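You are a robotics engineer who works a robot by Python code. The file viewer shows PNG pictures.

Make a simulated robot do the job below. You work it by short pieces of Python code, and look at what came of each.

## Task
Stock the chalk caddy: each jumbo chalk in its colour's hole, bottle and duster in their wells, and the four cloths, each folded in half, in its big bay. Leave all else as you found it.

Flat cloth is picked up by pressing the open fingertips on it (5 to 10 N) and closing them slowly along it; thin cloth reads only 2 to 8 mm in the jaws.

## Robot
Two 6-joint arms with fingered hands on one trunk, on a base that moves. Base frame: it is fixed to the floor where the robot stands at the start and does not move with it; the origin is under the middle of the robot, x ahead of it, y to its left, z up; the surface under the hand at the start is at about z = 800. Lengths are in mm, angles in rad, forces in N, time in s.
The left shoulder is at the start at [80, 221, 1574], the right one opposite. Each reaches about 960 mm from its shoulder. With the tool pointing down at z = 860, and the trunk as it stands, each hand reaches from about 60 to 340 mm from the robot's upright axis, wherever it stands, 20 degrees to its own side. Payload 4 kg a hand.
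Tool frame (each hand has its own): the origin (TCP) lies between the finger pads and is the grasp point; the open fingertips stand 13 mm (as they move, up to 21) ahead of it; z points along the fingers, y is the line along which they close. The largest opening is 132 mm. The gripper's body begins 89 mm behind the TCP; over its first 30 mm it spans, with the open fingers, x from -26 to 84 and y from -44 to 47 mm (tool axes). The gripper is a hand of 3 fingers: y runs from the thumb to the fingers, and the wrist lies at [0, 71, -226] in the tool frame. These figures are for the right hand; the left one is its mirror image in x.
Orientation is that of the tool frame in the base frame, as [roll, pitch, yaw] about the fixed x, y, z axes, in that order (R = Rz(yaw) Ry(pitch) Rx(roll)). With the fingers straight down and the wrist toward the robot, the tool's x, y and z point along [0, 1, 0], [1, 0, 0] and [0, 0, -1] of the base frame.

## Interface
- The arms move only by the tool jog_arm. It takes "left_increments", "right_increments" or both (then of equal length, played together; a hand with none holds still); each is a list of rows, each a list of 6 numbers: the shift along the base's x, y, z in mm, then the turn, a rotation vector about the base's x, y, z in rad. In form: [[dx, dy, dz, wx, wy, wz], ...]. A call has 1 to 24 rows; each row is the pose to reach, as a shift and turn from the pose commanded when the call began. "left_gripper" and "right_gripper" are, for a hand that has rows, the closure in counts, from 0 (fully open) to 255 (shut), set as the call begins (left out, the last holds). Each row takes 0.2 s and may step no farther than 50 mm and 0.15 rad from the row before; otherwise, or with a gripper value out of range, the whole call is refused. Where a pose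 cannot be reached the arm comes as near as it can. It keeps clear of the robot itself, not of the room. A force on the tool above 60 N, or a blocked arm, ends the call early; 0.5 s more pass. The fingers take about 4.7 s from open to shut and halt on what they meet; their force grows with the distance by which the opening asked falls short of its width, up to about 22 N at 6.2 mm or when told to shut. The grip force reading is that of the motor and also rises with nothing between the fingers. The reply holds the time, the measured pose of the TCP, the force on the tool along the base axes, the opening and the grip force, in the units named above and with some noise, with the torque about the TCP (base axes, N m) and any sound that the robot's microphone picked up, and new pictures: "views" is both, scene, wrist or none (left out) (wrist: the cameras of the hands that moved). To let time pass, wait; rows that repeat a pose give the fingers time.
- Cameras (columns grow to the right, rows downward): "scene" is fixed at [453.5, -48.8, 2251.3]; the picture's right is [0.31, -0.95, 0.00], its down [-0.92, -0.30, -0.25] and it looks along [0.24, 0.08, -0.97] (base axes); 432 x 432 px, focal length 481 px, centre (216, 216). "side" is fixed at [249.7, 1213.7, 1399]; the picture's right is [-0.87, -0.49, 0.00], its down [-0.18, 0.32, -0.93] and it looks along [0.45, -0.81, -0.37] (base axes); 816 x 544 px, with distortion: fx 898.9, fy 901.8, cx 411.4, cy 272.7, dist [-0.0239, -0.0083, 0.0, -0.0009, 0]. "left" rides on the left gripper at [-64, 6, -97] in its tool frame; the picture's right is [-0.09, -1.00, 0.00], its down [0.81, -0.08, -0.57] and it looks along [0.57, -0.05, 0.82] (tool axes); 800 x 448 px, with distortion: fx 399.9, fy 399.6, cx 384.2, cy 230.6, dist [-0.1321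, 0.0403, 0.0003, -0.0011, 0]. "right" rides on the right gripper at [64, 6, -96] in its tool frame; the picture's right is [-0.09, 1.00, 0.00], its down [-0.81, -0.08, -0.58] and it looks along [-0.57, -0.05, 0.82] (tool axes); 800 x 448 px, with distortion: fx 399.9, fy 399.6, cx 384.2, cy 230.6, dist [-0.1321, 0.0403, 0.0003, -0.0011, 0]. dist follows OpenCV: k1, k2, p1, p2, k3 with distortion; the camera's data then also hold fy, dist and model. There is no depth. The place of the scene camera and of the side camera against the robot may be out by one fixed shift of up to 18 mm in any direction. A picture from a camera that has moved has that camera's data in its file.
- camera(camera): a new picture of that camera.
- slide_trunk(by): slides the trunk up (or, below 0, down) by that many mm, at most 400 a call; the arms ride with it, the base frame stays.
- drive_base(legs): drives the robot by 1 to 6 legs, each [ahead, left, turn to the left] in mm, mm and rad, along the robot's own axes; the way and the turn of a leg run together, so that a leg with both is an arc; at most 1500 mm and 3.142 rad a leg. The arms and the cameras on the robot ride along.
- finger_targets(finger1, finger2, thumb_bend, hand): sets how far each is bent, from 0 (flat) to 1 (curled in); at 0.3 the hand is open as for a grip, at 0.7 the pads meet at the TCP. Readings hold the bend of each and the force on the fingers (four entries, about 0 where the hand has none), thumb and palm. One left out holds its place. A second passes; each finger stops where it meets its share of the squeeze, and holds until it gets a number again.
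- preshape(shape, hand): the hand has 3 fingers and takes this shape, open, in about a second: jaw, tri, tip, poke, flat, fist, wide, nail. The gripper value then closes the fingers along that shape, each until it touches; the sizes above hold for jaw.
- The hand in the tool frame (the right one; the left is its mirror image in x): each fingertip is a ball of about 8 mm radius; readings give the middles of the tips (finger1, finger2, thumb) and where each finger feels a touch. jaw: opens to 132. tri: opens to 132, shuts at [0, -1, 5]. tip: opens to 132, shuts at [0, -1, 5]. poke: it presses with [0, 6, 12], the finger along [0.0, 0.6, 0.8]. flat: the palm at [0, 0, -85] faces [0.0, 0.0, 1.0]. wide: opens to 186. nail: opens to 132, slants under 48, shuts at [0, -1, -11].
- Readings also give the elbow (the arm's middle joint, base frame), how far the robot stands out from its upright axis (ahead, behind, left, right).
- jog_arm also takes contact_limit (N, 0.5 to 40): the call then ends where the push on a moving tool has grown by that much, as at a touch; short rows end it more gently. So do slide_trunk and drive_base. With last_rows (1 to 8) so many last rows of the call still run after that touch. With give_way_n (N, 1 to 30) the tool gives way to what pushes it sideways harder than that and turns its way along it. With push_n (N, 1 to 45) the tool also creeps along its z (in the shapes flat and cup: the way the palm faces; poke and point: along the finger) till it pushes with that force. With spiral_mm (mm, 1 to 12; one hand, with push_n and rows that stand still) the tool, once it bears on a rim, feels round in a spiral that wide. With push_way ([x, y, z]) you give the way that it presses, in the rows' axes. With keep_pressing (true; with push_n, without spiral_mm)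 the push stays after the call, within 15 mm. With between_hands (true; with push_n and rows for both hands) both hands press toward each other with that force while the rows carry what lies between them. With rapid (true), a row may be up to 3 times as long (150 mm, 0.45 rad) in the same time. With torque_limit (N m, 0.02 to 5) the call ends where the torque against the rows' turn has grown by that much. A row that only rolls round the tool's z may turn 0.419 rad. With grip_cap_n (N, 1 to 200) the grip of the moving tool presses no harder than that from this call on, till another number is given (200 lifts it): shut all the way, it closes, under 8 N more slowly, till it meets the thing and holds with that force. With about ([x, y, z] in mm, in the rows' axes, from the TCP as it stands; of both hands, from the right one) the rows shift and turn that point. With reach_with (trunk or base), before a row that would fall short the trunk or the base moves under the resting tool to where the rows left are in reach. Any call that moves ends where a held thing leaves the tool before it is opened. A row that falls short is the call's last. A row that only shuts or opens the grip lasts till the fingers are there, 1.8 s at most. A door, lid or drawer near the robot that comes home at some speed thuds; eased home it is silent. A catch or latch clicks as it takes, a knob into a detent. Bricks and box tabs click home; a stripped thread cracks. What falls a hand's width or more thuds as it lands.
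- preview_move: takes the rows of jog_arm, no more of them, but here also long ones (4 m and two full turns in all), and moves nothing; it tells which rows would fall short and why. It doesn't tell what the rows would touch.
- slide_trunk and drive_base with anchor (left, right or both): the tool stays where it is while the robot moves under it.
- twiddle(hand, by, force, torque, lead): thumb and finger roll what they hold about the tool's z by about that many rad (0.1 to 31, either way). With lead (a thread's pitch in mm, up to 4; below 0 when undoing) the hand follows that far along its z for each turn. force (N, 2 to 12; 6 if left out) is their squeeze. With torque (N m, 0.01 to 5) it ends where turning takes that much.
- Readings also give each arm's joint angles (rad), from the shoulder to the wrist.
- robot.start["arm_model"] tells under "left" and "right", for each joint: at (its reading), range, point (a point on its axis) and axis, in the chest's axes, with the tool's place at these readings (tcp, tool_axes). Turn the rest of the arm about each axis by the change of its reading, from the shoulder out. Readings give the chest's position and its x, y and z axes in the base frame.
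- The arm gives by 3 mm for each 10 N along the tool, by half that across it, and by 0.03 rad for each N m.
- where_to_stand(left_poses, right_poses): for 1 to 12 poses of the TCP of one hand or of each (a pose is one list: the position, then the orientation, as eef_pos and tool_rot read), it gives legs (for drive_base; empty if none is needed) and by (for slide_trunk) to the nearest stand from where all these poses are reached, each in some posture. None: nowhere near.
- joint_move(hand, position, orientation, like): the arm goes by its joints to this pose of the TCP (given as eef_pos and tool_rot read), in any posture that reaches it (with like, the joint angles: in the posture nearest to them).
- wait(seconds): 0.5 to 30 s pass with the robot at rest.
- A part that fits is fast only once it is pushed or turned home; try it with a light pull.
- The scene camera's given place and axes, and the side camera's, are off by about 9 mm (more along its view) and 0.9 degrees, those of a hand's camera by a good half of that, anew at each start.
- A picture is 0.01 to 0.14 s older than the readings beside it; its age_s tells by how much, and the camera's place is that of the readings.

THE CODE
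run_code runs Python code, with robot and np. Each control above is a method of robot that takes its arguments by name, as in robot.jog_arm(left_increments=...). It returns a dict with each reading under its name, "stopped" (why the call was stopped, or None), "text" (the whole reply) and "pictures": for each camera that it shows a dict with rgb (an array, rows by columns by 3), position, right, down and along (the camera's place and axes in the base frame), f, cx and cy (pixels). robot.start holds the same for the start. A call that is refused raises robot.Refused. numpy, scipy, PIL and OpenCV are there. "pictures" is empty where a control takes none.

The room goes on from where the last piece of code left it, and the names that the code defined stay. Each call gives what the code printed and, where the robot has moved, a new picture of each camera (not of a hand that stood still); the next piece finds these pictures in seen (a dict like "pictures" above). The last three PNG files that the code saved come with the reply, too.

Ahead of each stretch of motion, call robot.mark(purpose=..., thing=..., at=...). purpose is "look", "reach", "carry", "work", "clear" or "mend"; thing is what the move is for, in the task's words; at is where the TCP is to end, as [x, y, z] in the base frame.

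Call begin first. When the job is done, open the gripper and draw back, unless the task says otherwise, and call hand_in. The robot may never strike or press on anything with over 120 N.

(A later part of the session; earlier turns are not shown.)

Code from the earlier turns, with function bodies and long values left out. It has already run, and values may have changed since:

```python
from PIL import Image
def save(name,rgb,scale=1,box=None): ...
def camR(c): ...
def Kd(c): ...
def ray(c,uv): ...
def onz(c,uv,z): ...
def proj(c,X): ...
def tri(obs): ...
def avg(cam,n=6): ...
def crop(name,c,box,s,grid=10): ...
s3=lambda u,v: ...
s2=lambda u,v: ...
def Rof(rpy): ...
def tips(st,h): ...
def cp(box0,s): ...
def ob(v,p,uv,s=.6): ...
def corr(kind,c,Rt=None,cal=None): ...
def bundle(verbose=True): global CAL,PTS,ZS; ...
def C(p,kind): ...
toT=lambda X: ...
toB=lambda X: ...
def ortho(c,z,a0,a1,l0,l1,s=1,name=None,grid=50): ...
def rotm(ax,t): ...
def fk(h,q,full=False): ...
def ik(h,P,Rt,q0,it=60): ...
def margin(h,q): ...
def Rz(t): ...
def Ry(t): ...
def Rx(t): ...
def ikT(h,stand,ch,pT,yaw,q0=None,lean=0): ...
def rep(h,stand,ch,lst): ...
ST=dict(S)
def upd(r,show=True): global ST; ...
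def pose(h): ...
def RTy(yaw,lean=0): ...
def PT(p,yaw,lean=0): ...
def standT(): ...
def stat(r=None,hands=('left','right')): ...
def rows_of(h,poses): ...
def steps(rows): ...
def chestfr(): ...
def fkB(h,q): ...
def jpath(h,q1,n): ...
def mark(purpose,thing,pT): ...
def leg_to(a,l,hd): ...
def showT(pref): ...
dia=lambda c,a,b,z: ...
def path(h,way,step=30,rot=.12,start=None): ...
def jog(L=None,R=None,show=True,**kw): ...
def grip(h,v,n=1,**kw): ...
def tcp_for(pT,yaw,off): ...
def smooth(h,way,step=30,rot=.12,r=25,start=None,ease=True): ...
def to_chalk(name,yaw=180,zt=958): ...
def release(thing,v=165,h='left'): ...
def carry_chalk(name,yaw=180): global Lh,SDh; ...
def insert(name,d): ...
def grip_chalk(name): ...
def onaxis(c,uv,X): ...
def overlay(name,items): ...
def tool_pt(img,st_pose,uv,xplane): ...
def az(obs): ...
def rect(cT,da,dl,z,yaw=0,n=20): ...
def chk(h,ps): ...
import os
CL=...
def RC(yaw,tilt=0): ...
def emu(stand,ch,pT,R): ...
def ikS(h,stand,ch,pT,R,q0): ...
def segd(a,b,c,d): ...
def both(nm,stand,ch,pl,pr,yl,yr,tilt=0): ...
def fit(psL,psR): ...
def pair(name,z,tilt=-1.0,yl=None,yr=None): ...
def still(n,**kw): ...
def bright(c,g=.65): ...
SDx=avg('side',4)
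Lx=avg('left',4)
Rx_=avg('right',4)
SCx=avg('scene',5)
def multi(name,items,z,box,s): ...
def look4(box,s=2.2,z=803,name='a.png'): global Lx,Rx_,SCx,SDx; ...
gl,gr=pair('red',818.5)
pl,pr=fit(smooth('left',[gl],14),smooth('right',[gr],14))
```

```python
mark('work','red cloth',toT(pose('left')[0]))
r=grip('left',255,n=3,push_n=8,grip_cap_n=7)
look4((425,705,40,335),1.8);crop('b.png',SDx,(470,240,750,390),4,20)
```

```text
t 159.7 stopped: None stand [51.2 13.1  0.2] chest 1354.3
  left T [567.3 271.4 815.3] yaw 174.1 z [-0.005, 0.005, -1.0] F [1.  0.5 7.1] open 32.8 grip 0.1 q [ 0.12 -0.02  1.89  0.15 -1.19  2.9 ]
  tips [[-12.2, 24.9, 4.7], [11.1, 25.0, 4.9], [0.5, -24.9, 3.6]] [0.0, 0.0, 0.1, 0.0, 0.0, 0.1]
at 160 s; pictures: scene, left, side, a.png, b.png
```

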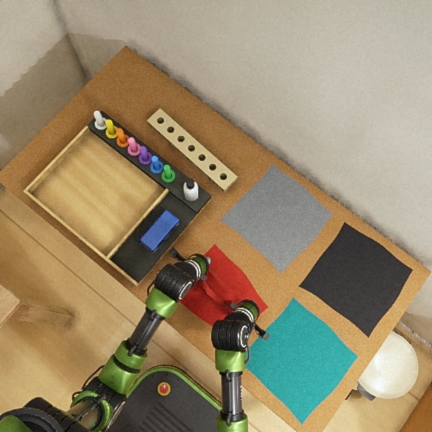

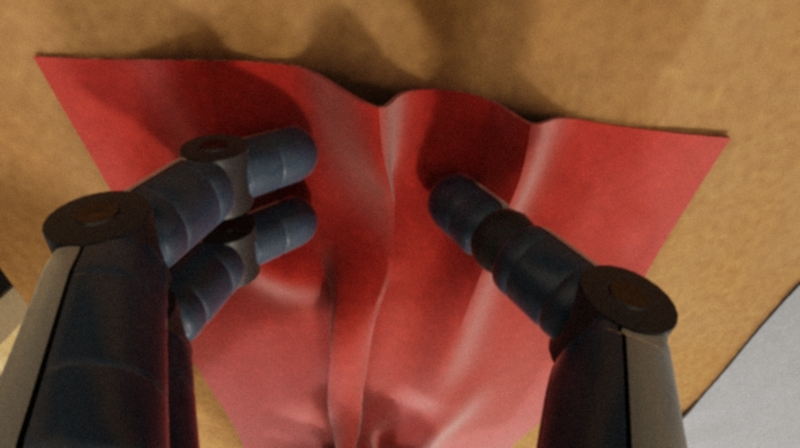

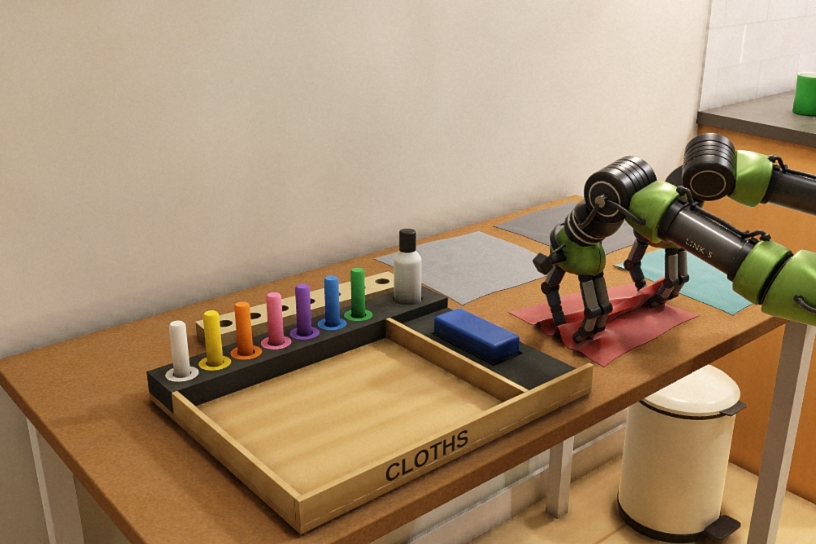

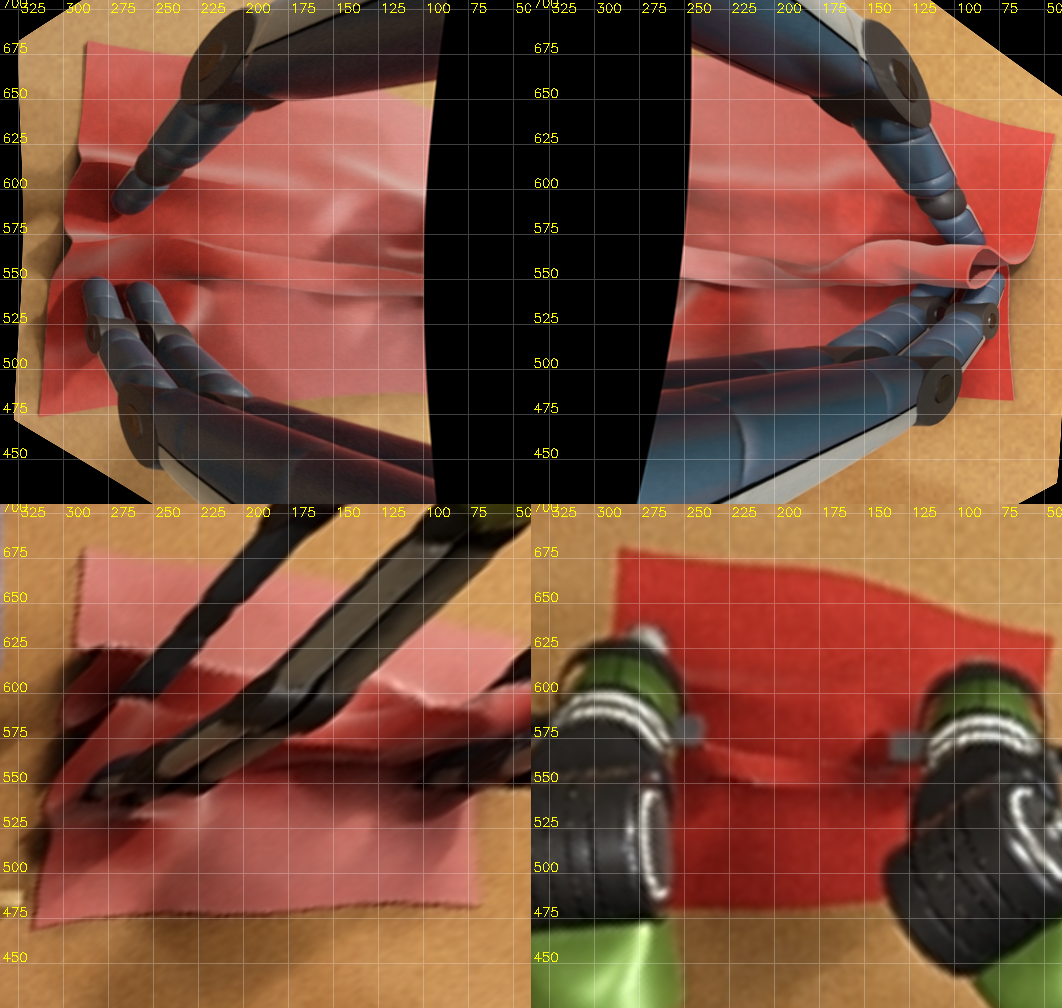

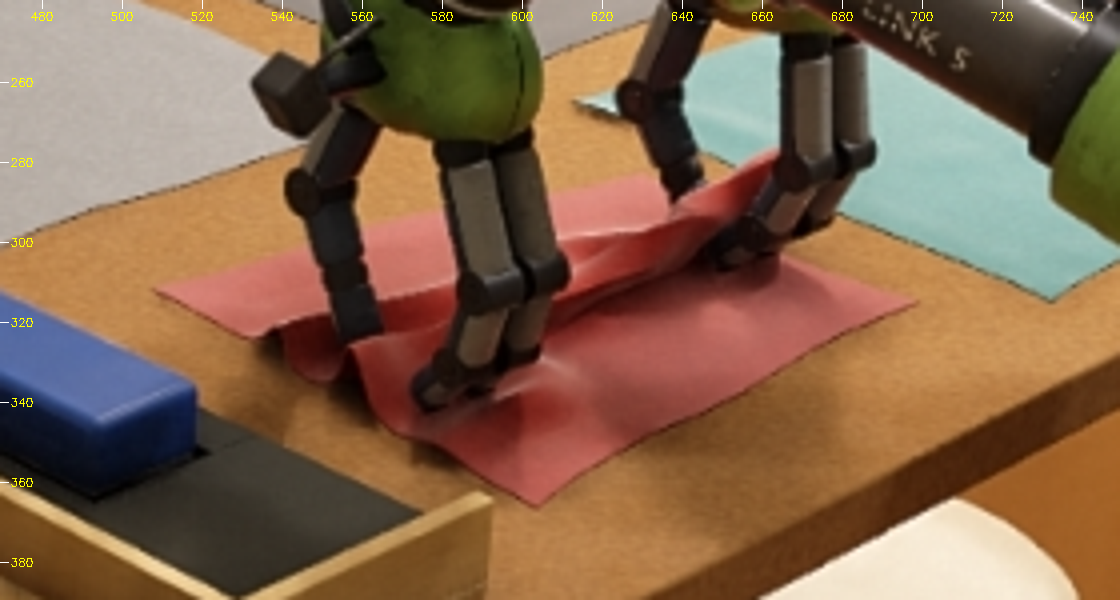

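```python
print(r['text'])
mark('mend','red cloth',toT(pose('left')[0]))
r=upd(robot.finger_targets(thumb_bend=.70,hand='left'));print(ST['left_fingertips'],ST['left_bend'],ST['right_fingertips'])
look4((425,705,40,335),1.8);crop('b.png',SDx,(470,240,750,390),4,20)
```

```text
time_s: 159.7
left_eef_pos: [626.7, 52.6, 815.3]
left_tool_rot: [3.136, 0.004, -2.037]
left_force: [1.1, 0.1, 7.1]
left_mean force: [1.06, -0.23, 8.47]
left_ft_torque: [-0.12, -0.13, 0.0]
left_opening: 32.8
left_grip_force: 0.1
left_shape: jaw
left_bend: [0.6, 0.6, 0.6]
left_finger forces: [0.0, 0.0, 0.1, 0.0, 0.0, 0.1]
left_fingertips: [[-12.2, 24.9, 4.7], [11.1, 25.0, 4.9], [0.5, -24.9, 3.6]]
left_joint angles: [0.122, -0.023, 0.0, 1.888, 0.154, -1.189, 2.904]
left_elbow: [234.0, 162.0, 979.0]
right_eef_pos: [550.1, -114.3, 815.1]
right_tool_rot: [3.131, -0.005, -1.936]
right_force: [0.2, 0.2, 1.8]
right_mean force: [0.39, 0.45, 1.92]
right_ft_torque: [-0.04, 0.13, -0.03]
right_opening: 6.7
right_grip_force: 0.4
right_shape: jaw
right_bend: [0.71, 0.71, 0.65]
right_finger forces: [0.0, 0.0, 0.0, 0.0, 0.0, 0.1]
right_fingertips: [[12.1, 7.3, 4.1], [-12.3, 4.0, 5.2], [-0.3, -16.2, 4.5]]
right_joint angles: [-0.702, 0.225, 0.0, 1.585, -0.449, -1.283, -2.424]
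right_elbow: [164.0, -204.0, 997.0]
left joints allow a turn about the tool's z of: [1.571, 0.0]
trunk travel left (down, up): [-607.0, 233.0]
robot x, y, heading: [52.5, -5.9, -0.359]
stands out: [580.0, 290.0, 350.0, 320.0]
chest position: [54.6, -9.7, 1354.3]
chest axes: [[0.9364, -0.351, -0.0013], [0.351, 0.9364, -0.0004], [0.0013, -0.0001, 1.0]]
t 161.0 stopped: None stand [51.2 13.1  0.1] chest 1354.4
  left T [569.1 271.2 817.2] yaw 174.1 z [0.006, 0.004, -1.0] F [ 5.   0.2 11.7] open 35.4 grip 0.1 q [ 0.12 -0.02  1.89  0.16 -1.18  2.9 ]
  right T [554.9  88.1 815.1] yaw 179.8 z [-0.011, -0.005, -1.0] F [0.  0.8 1.9] open 6.7 grip 0.6 q [-0.7   0.23  1.58 -0.45 -1.28 -2.42]
[[-11.4, 27.0, 6.0], [12.3, 25.3, 4.8], [-0.3, -22.7, 6.6]] [0.59, 0.59, 0.64] [[12.1, 7.3, 4.1], [-12.3, 4.0, 5.2], [-0.3, -16.2, 4.5]]
at 161 s; pictures: scene, side, a.png, b.png
```

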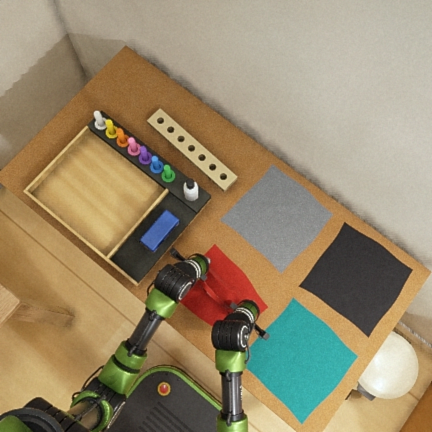

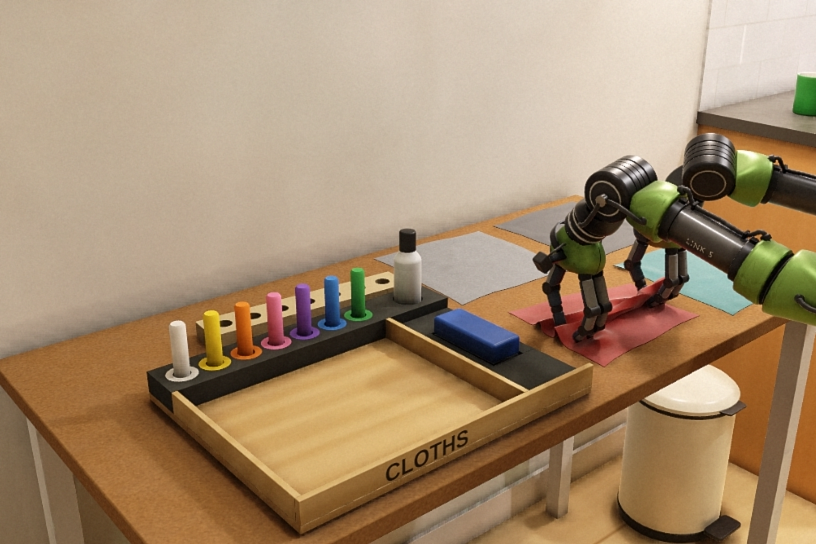

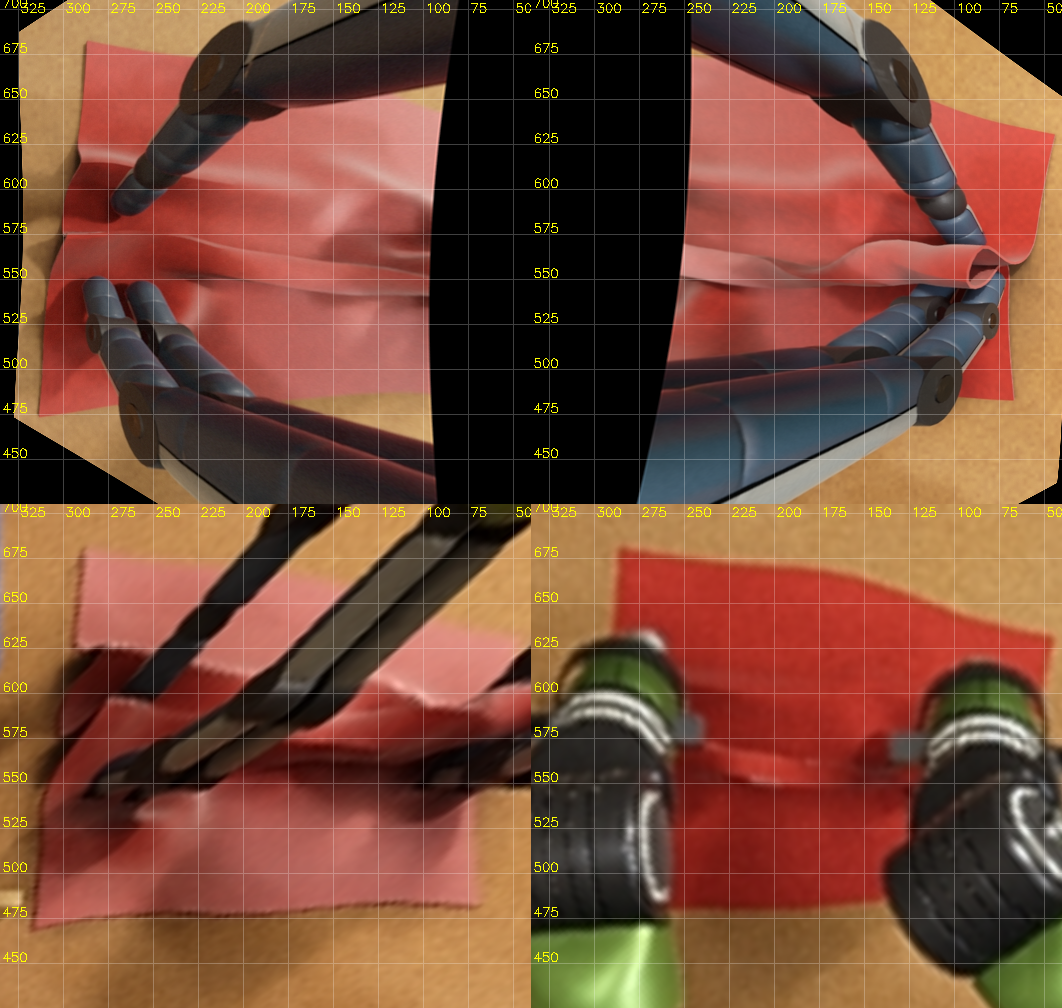

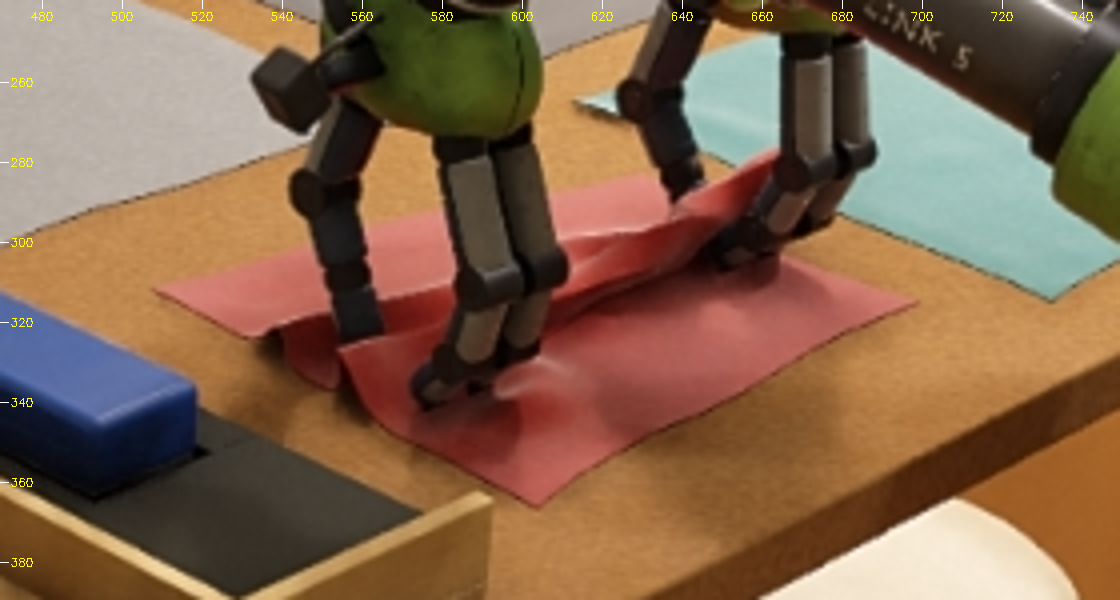

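```python
r=upd(robot.jog_arm(left_increments=[[0,0,1.5,0,0,0],[0,0,2.5,0,0,0],[0,0,3.2,0,0,0],[0,0,3.2,0,0,0]]));print(ST['left_fingertips'],ST['left_bend'],ST['right_fingertips'])
look4((425,705,40,335),1.8);crop('b.png',SDx,(470,240,750,390),4,20)
```

```text
t 162.4 stopped: None stand [51.1 13.1  0.2] chest 1354.4
  left T [567.2 271.6 816.9] yaw 174.1 z [-0.005, 0.005, -1.0] F [2.3 0.5 4.6] open 28.7 grip 0.1 q [ 0.12 -0.02  1.89  0.15 -1.19  2.9 ]
  right T [555.   88.2 815.1] yaw 179.8 z [-0.011, -0.005, -1.0] F [-0.   0.1  2. ] open 6.7 grip 0.7 q [-0.7   0.23  1.59 -0.45 -1.28 -2.42]
[[-11.4, 27.0, 6.0], [12.3, 25.3, 4.8], [-0.4, -15.3, 6.6]] [0.59, 0.59, 0.68] [[12.1, 7.3, 4.1], [-12.3, 4.0, 5.2], [-0.3, -16.2, 4.5]]
at 163 s; pictures: scene, left, side, a.png, b.png
```

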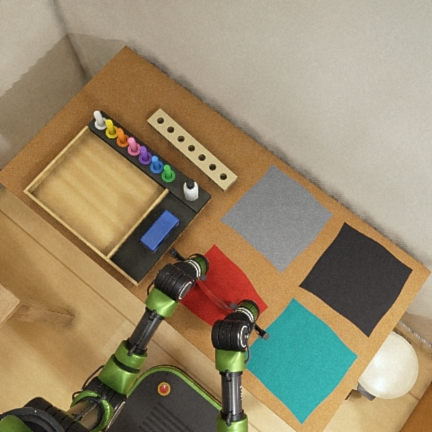

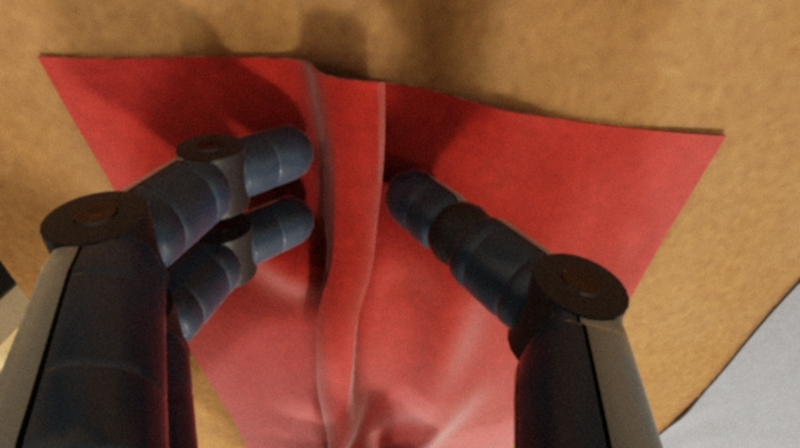

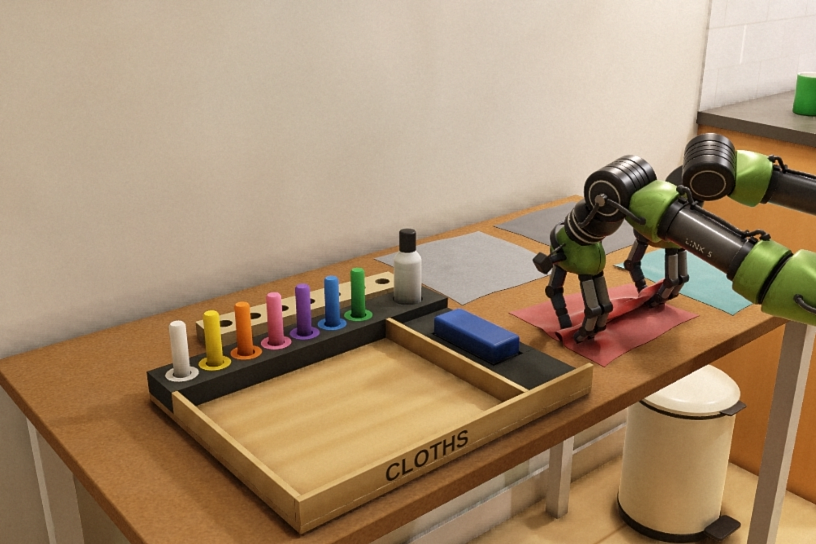

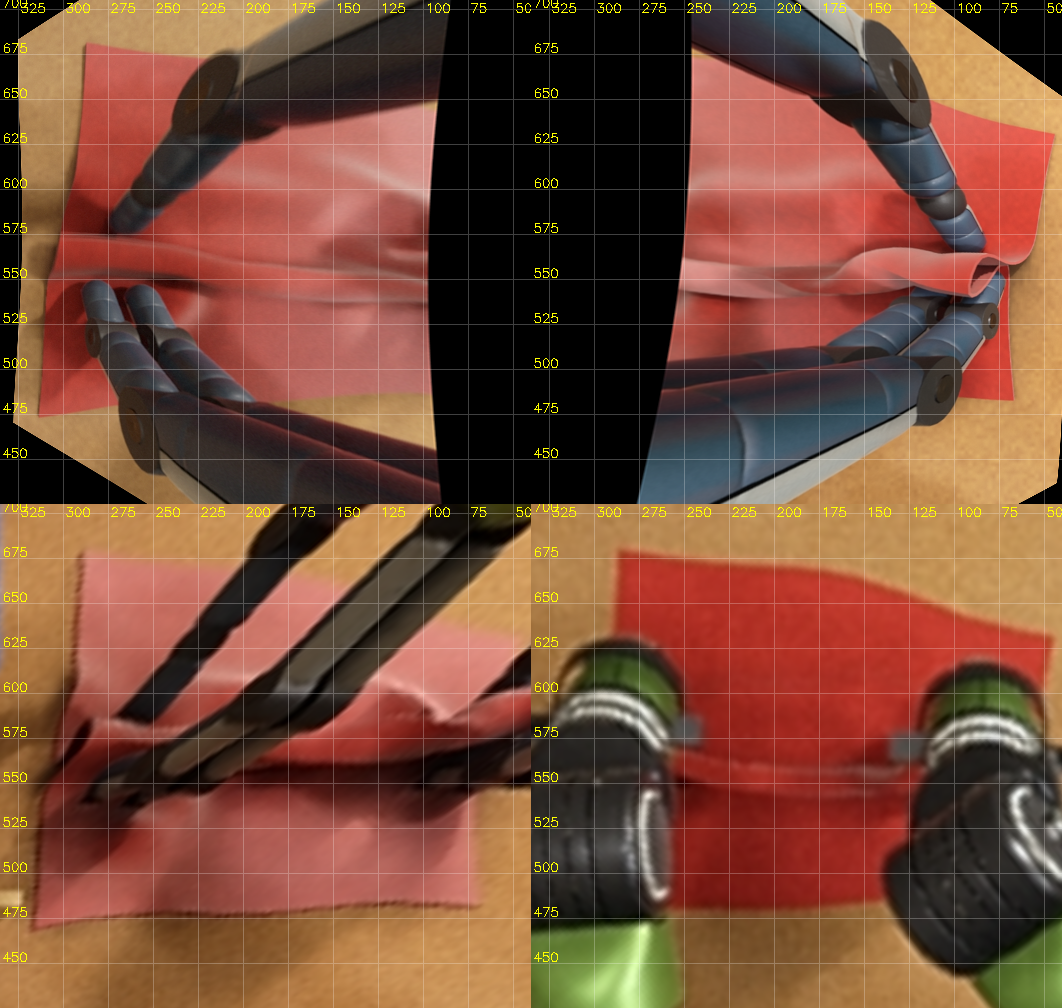

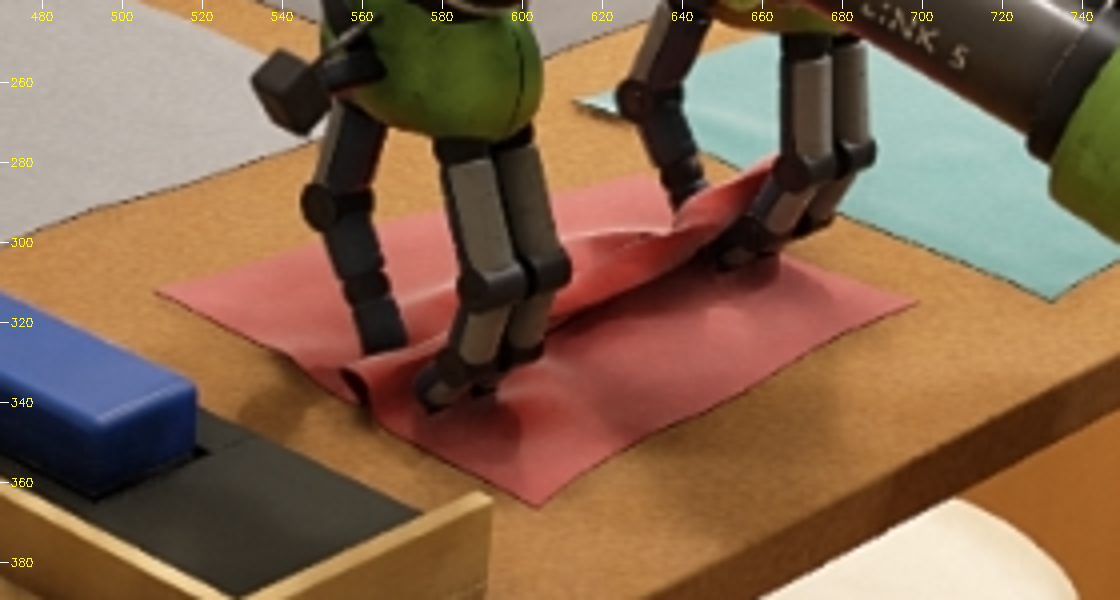

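```python
p,R=pose('left');tg=toB([576,272,818]);R=RC(174,-1.0)
mark('mend','red cloth',toT(tg))
jog([(p+[0,0,7],R),(p+[0,0,9],R)],show=False)
p,_=pose('left');up=np.array([tg[0],tg[1],p[2]])
jog([((p+up)/2,R),(up,R),(up,R),(up,R),(up+[0,0,-3],R),(tg,R)],left_gripper=145)
mark('work','red cloth',toT(tg))
r=upd(robot.jog_arm(left_increments=[[0]*6]*4,push_n=5.5));print(ST['left_fingertips'])
r=grip('left',255,n=1,push_n=5.5,grip_cap_n=200)
look4((425,705,40,335),1.8);crop('b.png',SDx,(470,240,750,390),4,20)
```

```text
t 165.5 stopped: None stand [51.2 13.1  0.1] chest 1354.4
  left T [576.  272.4 817.9] yaw 174.1 z [-0.015, 0.004, -1.0] F [-0.   0.3  0.1] open 55.4 grip 0.0 q [ 0.12  0.01  1.87  0.15 -1.21  2.91]
t 166.6 stopped: None stand [51.2 13.1  0.2] chest 1354.4
  left T [576.4 272.2 815.4] yaw 174.1 z [-0.01, 0.003, -1.0] F [-1.6  0.5  5.6] open 55.7 grip 0.0 q [ 0.12  0.01  1.86  0.15 -1.19  2.9 ]
  right T [554.9  88.2 815.4] yaw 179.8 z [-0.011, -0.005, -1.0] F [0.2 0.8 1.1] open 6.7 grip 0.5 q [-0.7   0.23  1.59 -0.45 -1.28 -2.42]
[[-11.9, 37.1, 6.0], [11.7, 35.6, 5.8], [-0.4, -37.5, 4.6]]
t 170.0 stopped: None stand [51.2 13.1  0.1] chest 1354.4
  left T [575.9 271.5 815.3] yaw 174.1 z [-0.016, 0.002, -1.0] F [-1.5 -0.5  6.3] open 9.3 grip 22.3 q [ 0.12  0.01  1.86  0.15 -1.2   2.91]
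  tips [[-11.9, 22.5, 2.1], [11.4, 16.2, 4.7], [0.5, 1.9, 2.1]] [0.1, 0.1, 0.1, 0.1, 0.0, 0.0]
at 170 s; pictures: scene, left, side, a.png, b.png
```

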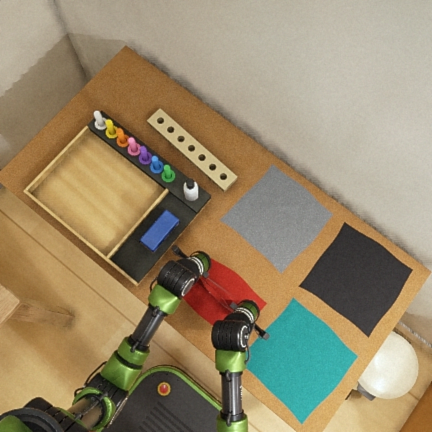

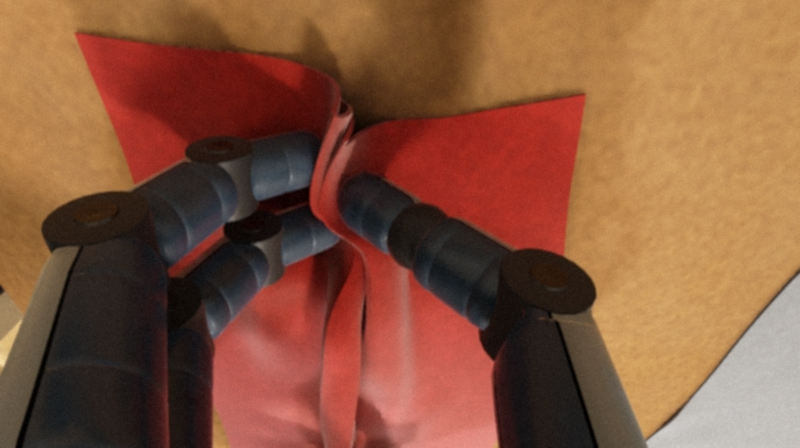

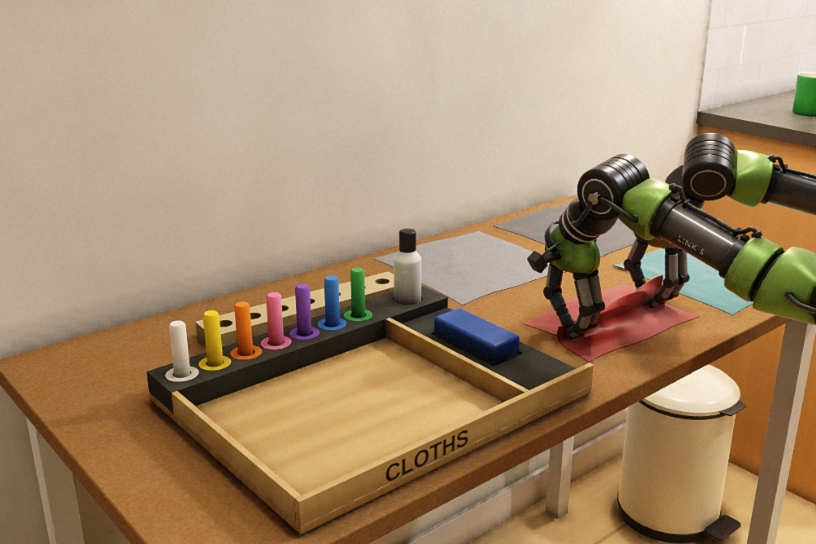

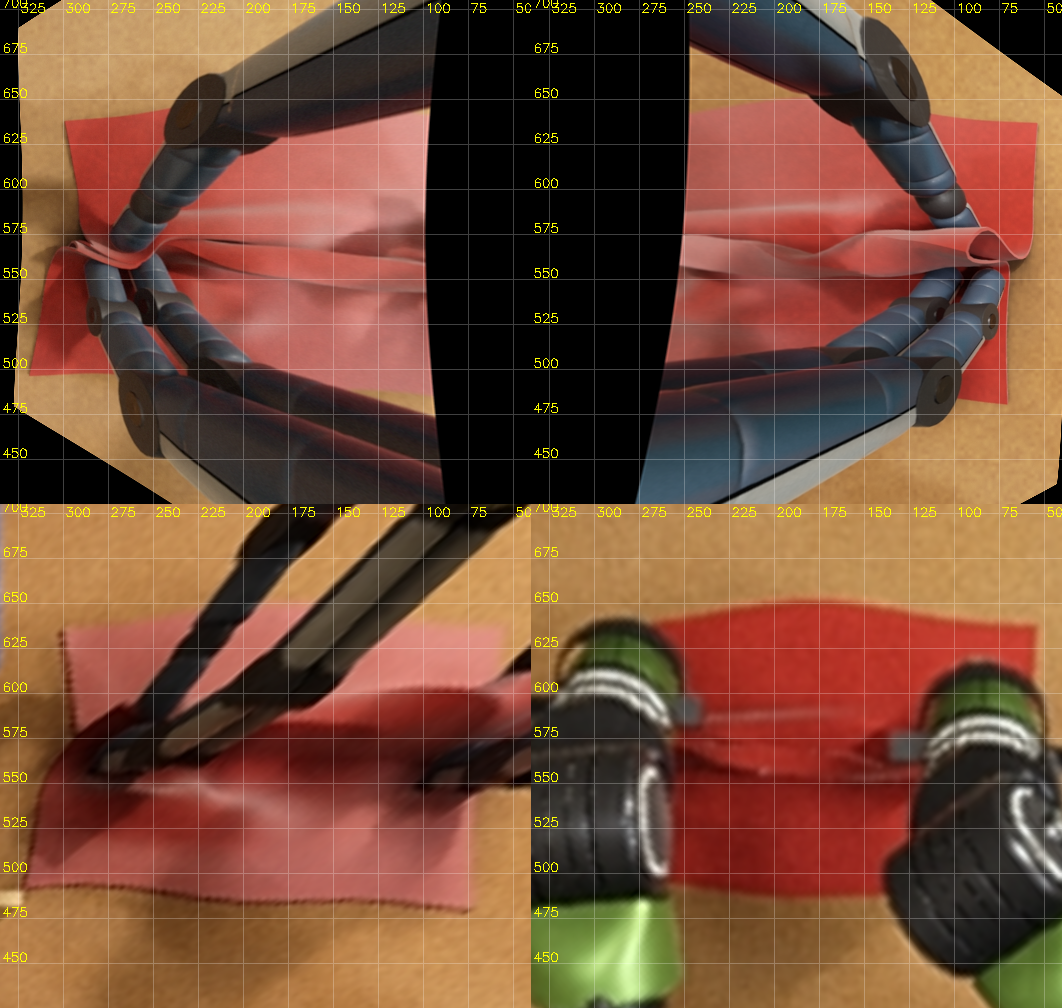

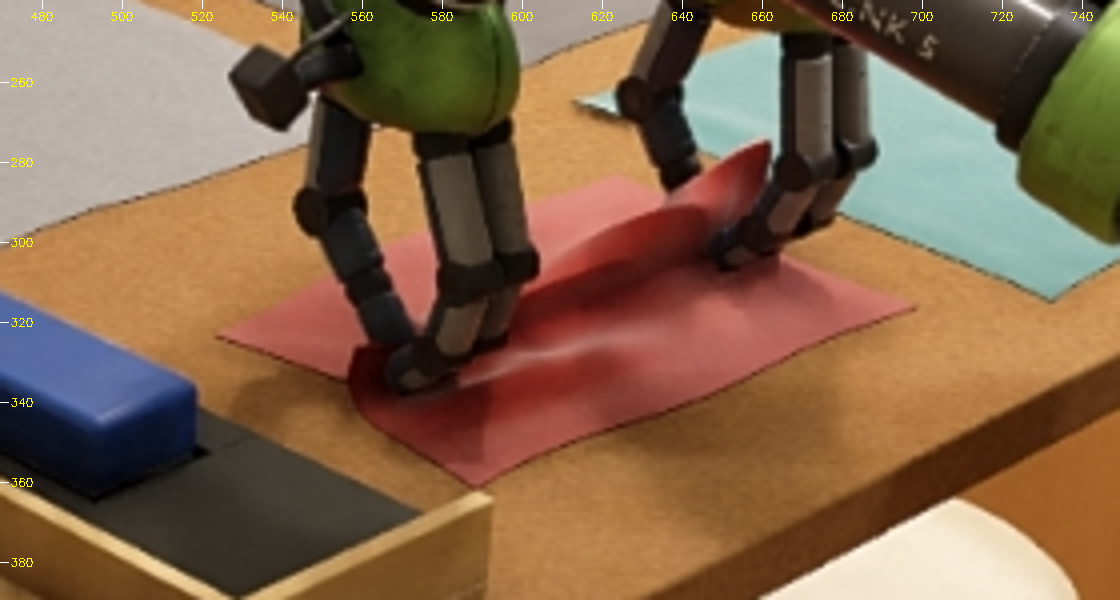

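```python
crop('a.png',bright(Lx,.6),(250,50,450,448),3.2,20);crop('b.png',bright(Rx_,.8),(240,60,460,448),3.2,20)
Image.fromarray(np.hstack([np.array(Image.open('a.png'))[:1240],np.array(Image.open('b.png'))[:1240]])).save('a.png');os.remove('b.png')
```

```text
at 170 s; pictures: a.png
```

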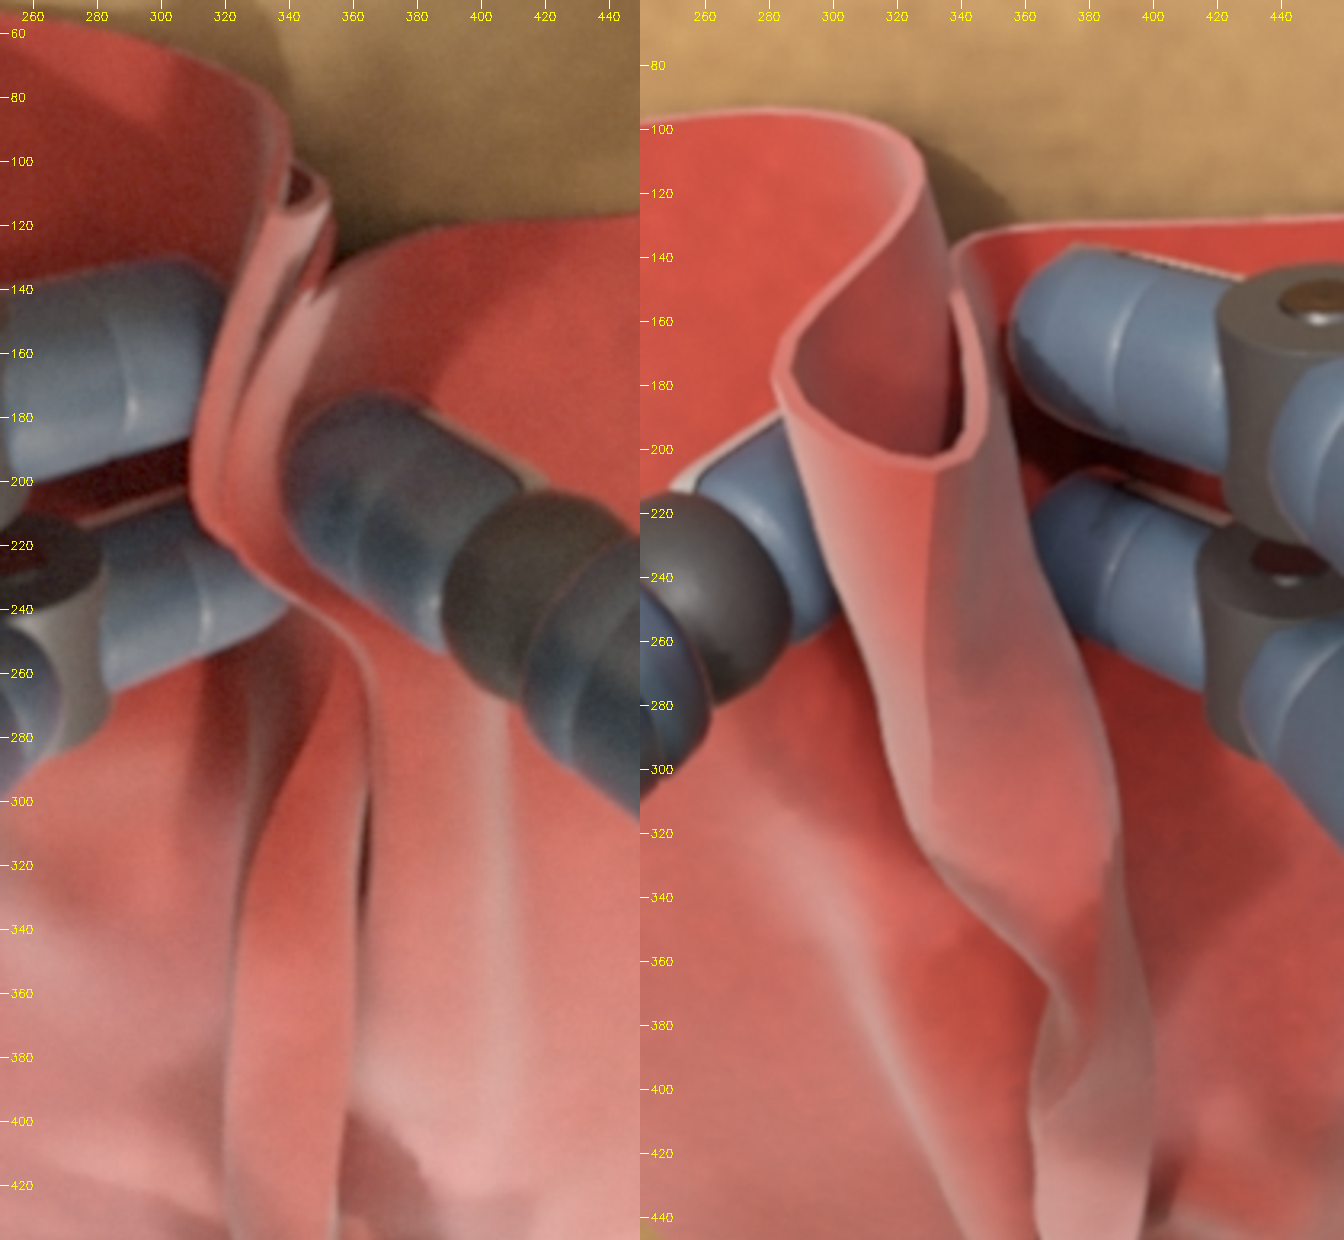

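```python
mark('mend','red cloth',toT(pose('left')[0]))
r=grip('left',50,n=10,push_n=4)
look4((425,725,40,335),1.7);crop('b.png',SDx,(470,240,750,390),4,20)
```

```text
t 173.0 stopped: None stand [51.1 13.1  0.1] chest 1354.4
  left T [576.6 272.1 814. ] yaw 174.1 z [-0.013, 0.003, -1.0] F [-1.   0.1  3.2] open 97.4 grip 0.6 q [ 0.12  0.01  1.85  0.15 -1.19  2.91]
  tips [[-11.8, 56.9, 5.3], [12.1, 57.9, 5.4], [0.3, -58.9, 3.2]] [0.0, 0.0, 0.1, 0.0, 0.1, 0.1]
at 173 s; pictures: scene, left, side, a.png, b.png
```

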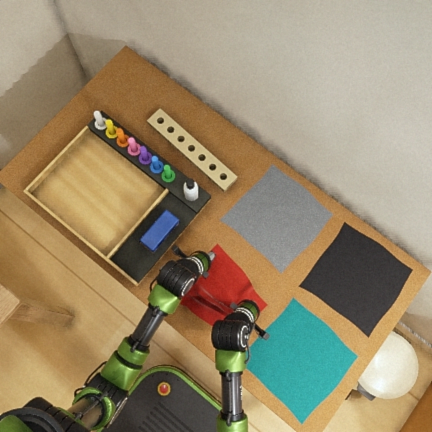

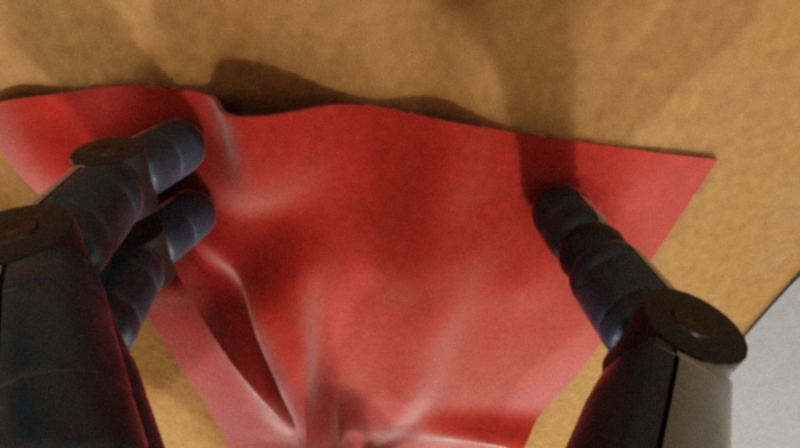

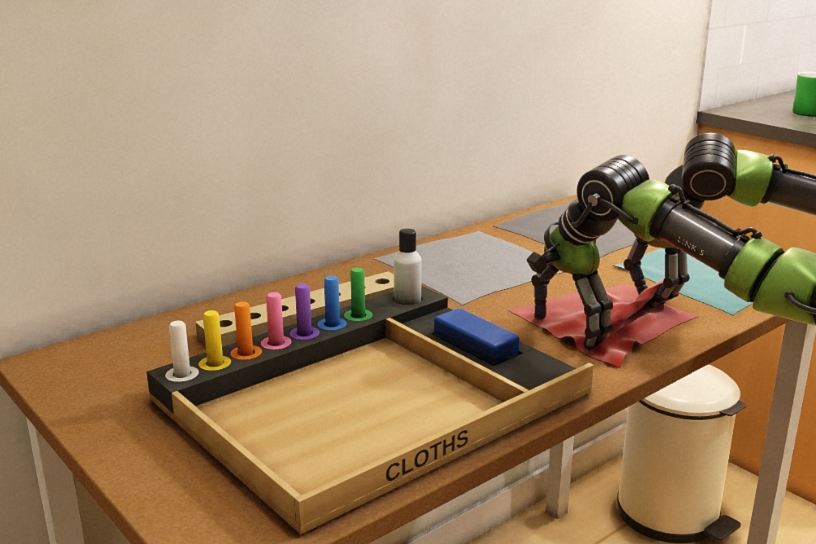

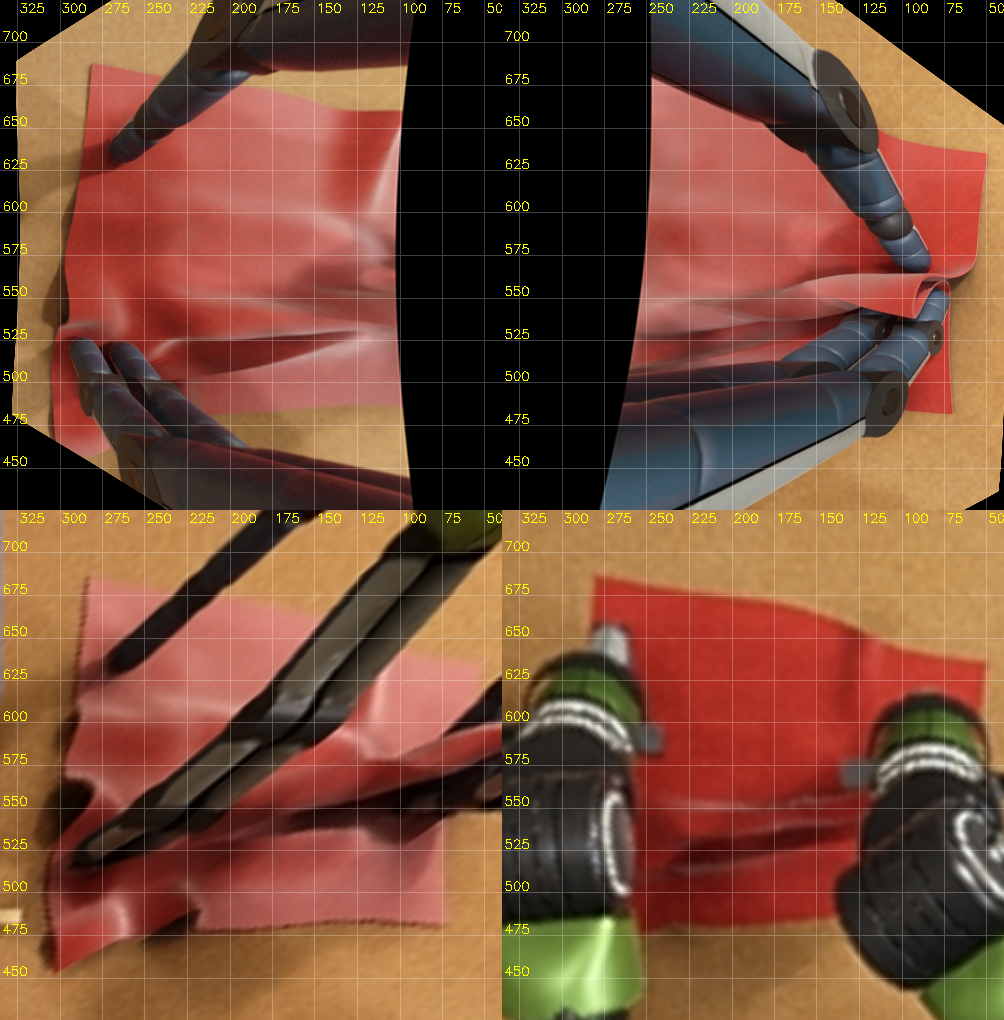

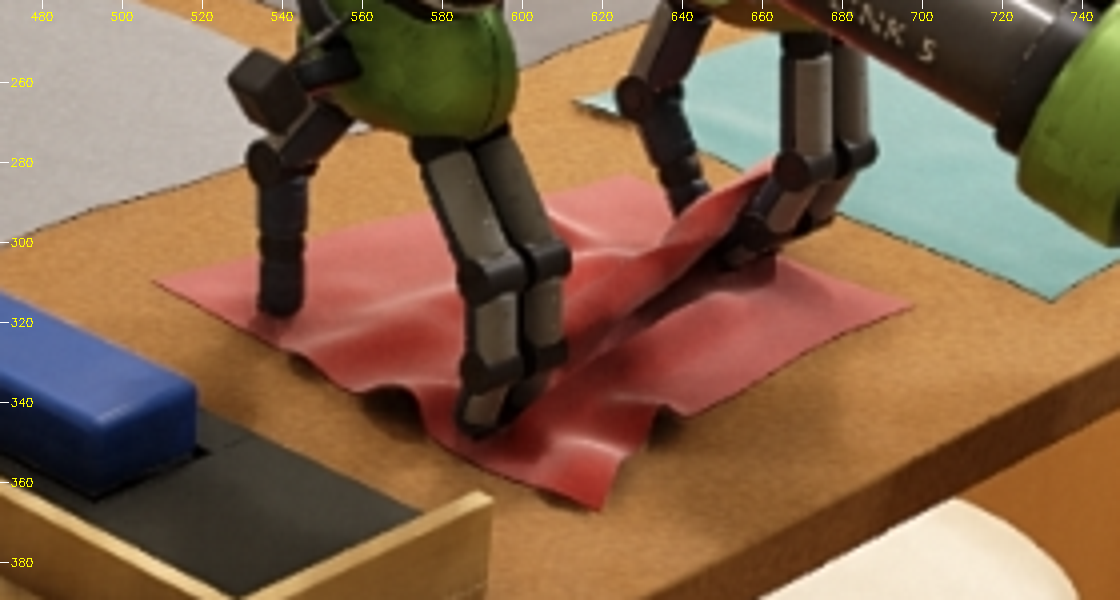

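```python
mark('mend','red cloth',toT(pose('left')[0]))
r=grip('left',22,n=3,push_n=4)
p,R=pose('left');jog([(p+[0,0,10],R),(p+[0,0,20],R)])
look4((425,725,40,335),1.7);crop('b.png',SDx,(470,240,750,390),4,20)
```

```text
t 174.8 stopped: None stand [51.2 13.1  0.1] chest 1354.4
  left T [576.8 272.1 815.2] yaw 174.1 z [-0.006, 0.003, -1.0] F [0.  0.  4.5] open 116.9 grip 2.6 q [ 0.12  0.    1.86  0.15 -1.19  2.9 ]
  tips [[-12.3, 62.3, 5.9], [12.0, 62.3, 6.6], [0.2, -64.1, 6.4]] [0.1, 0.0, 0.1, 0.0, 0.1, 0.1]
t 175.8 stopped: None stand [51.2 13.1  0.1] chest 1354.3
  left T [576.1 272.1 833.3] yaw 174.1 z [-0.013, 0.003, -1.0] F [-0.6  0.1 -0.5] open 118.9 grip 0.1 q [ 0.12  0.02  1.9   0.15 -1.25  2.92]
at 176 s; pictures: scene, left, side, a.png, b.png
```

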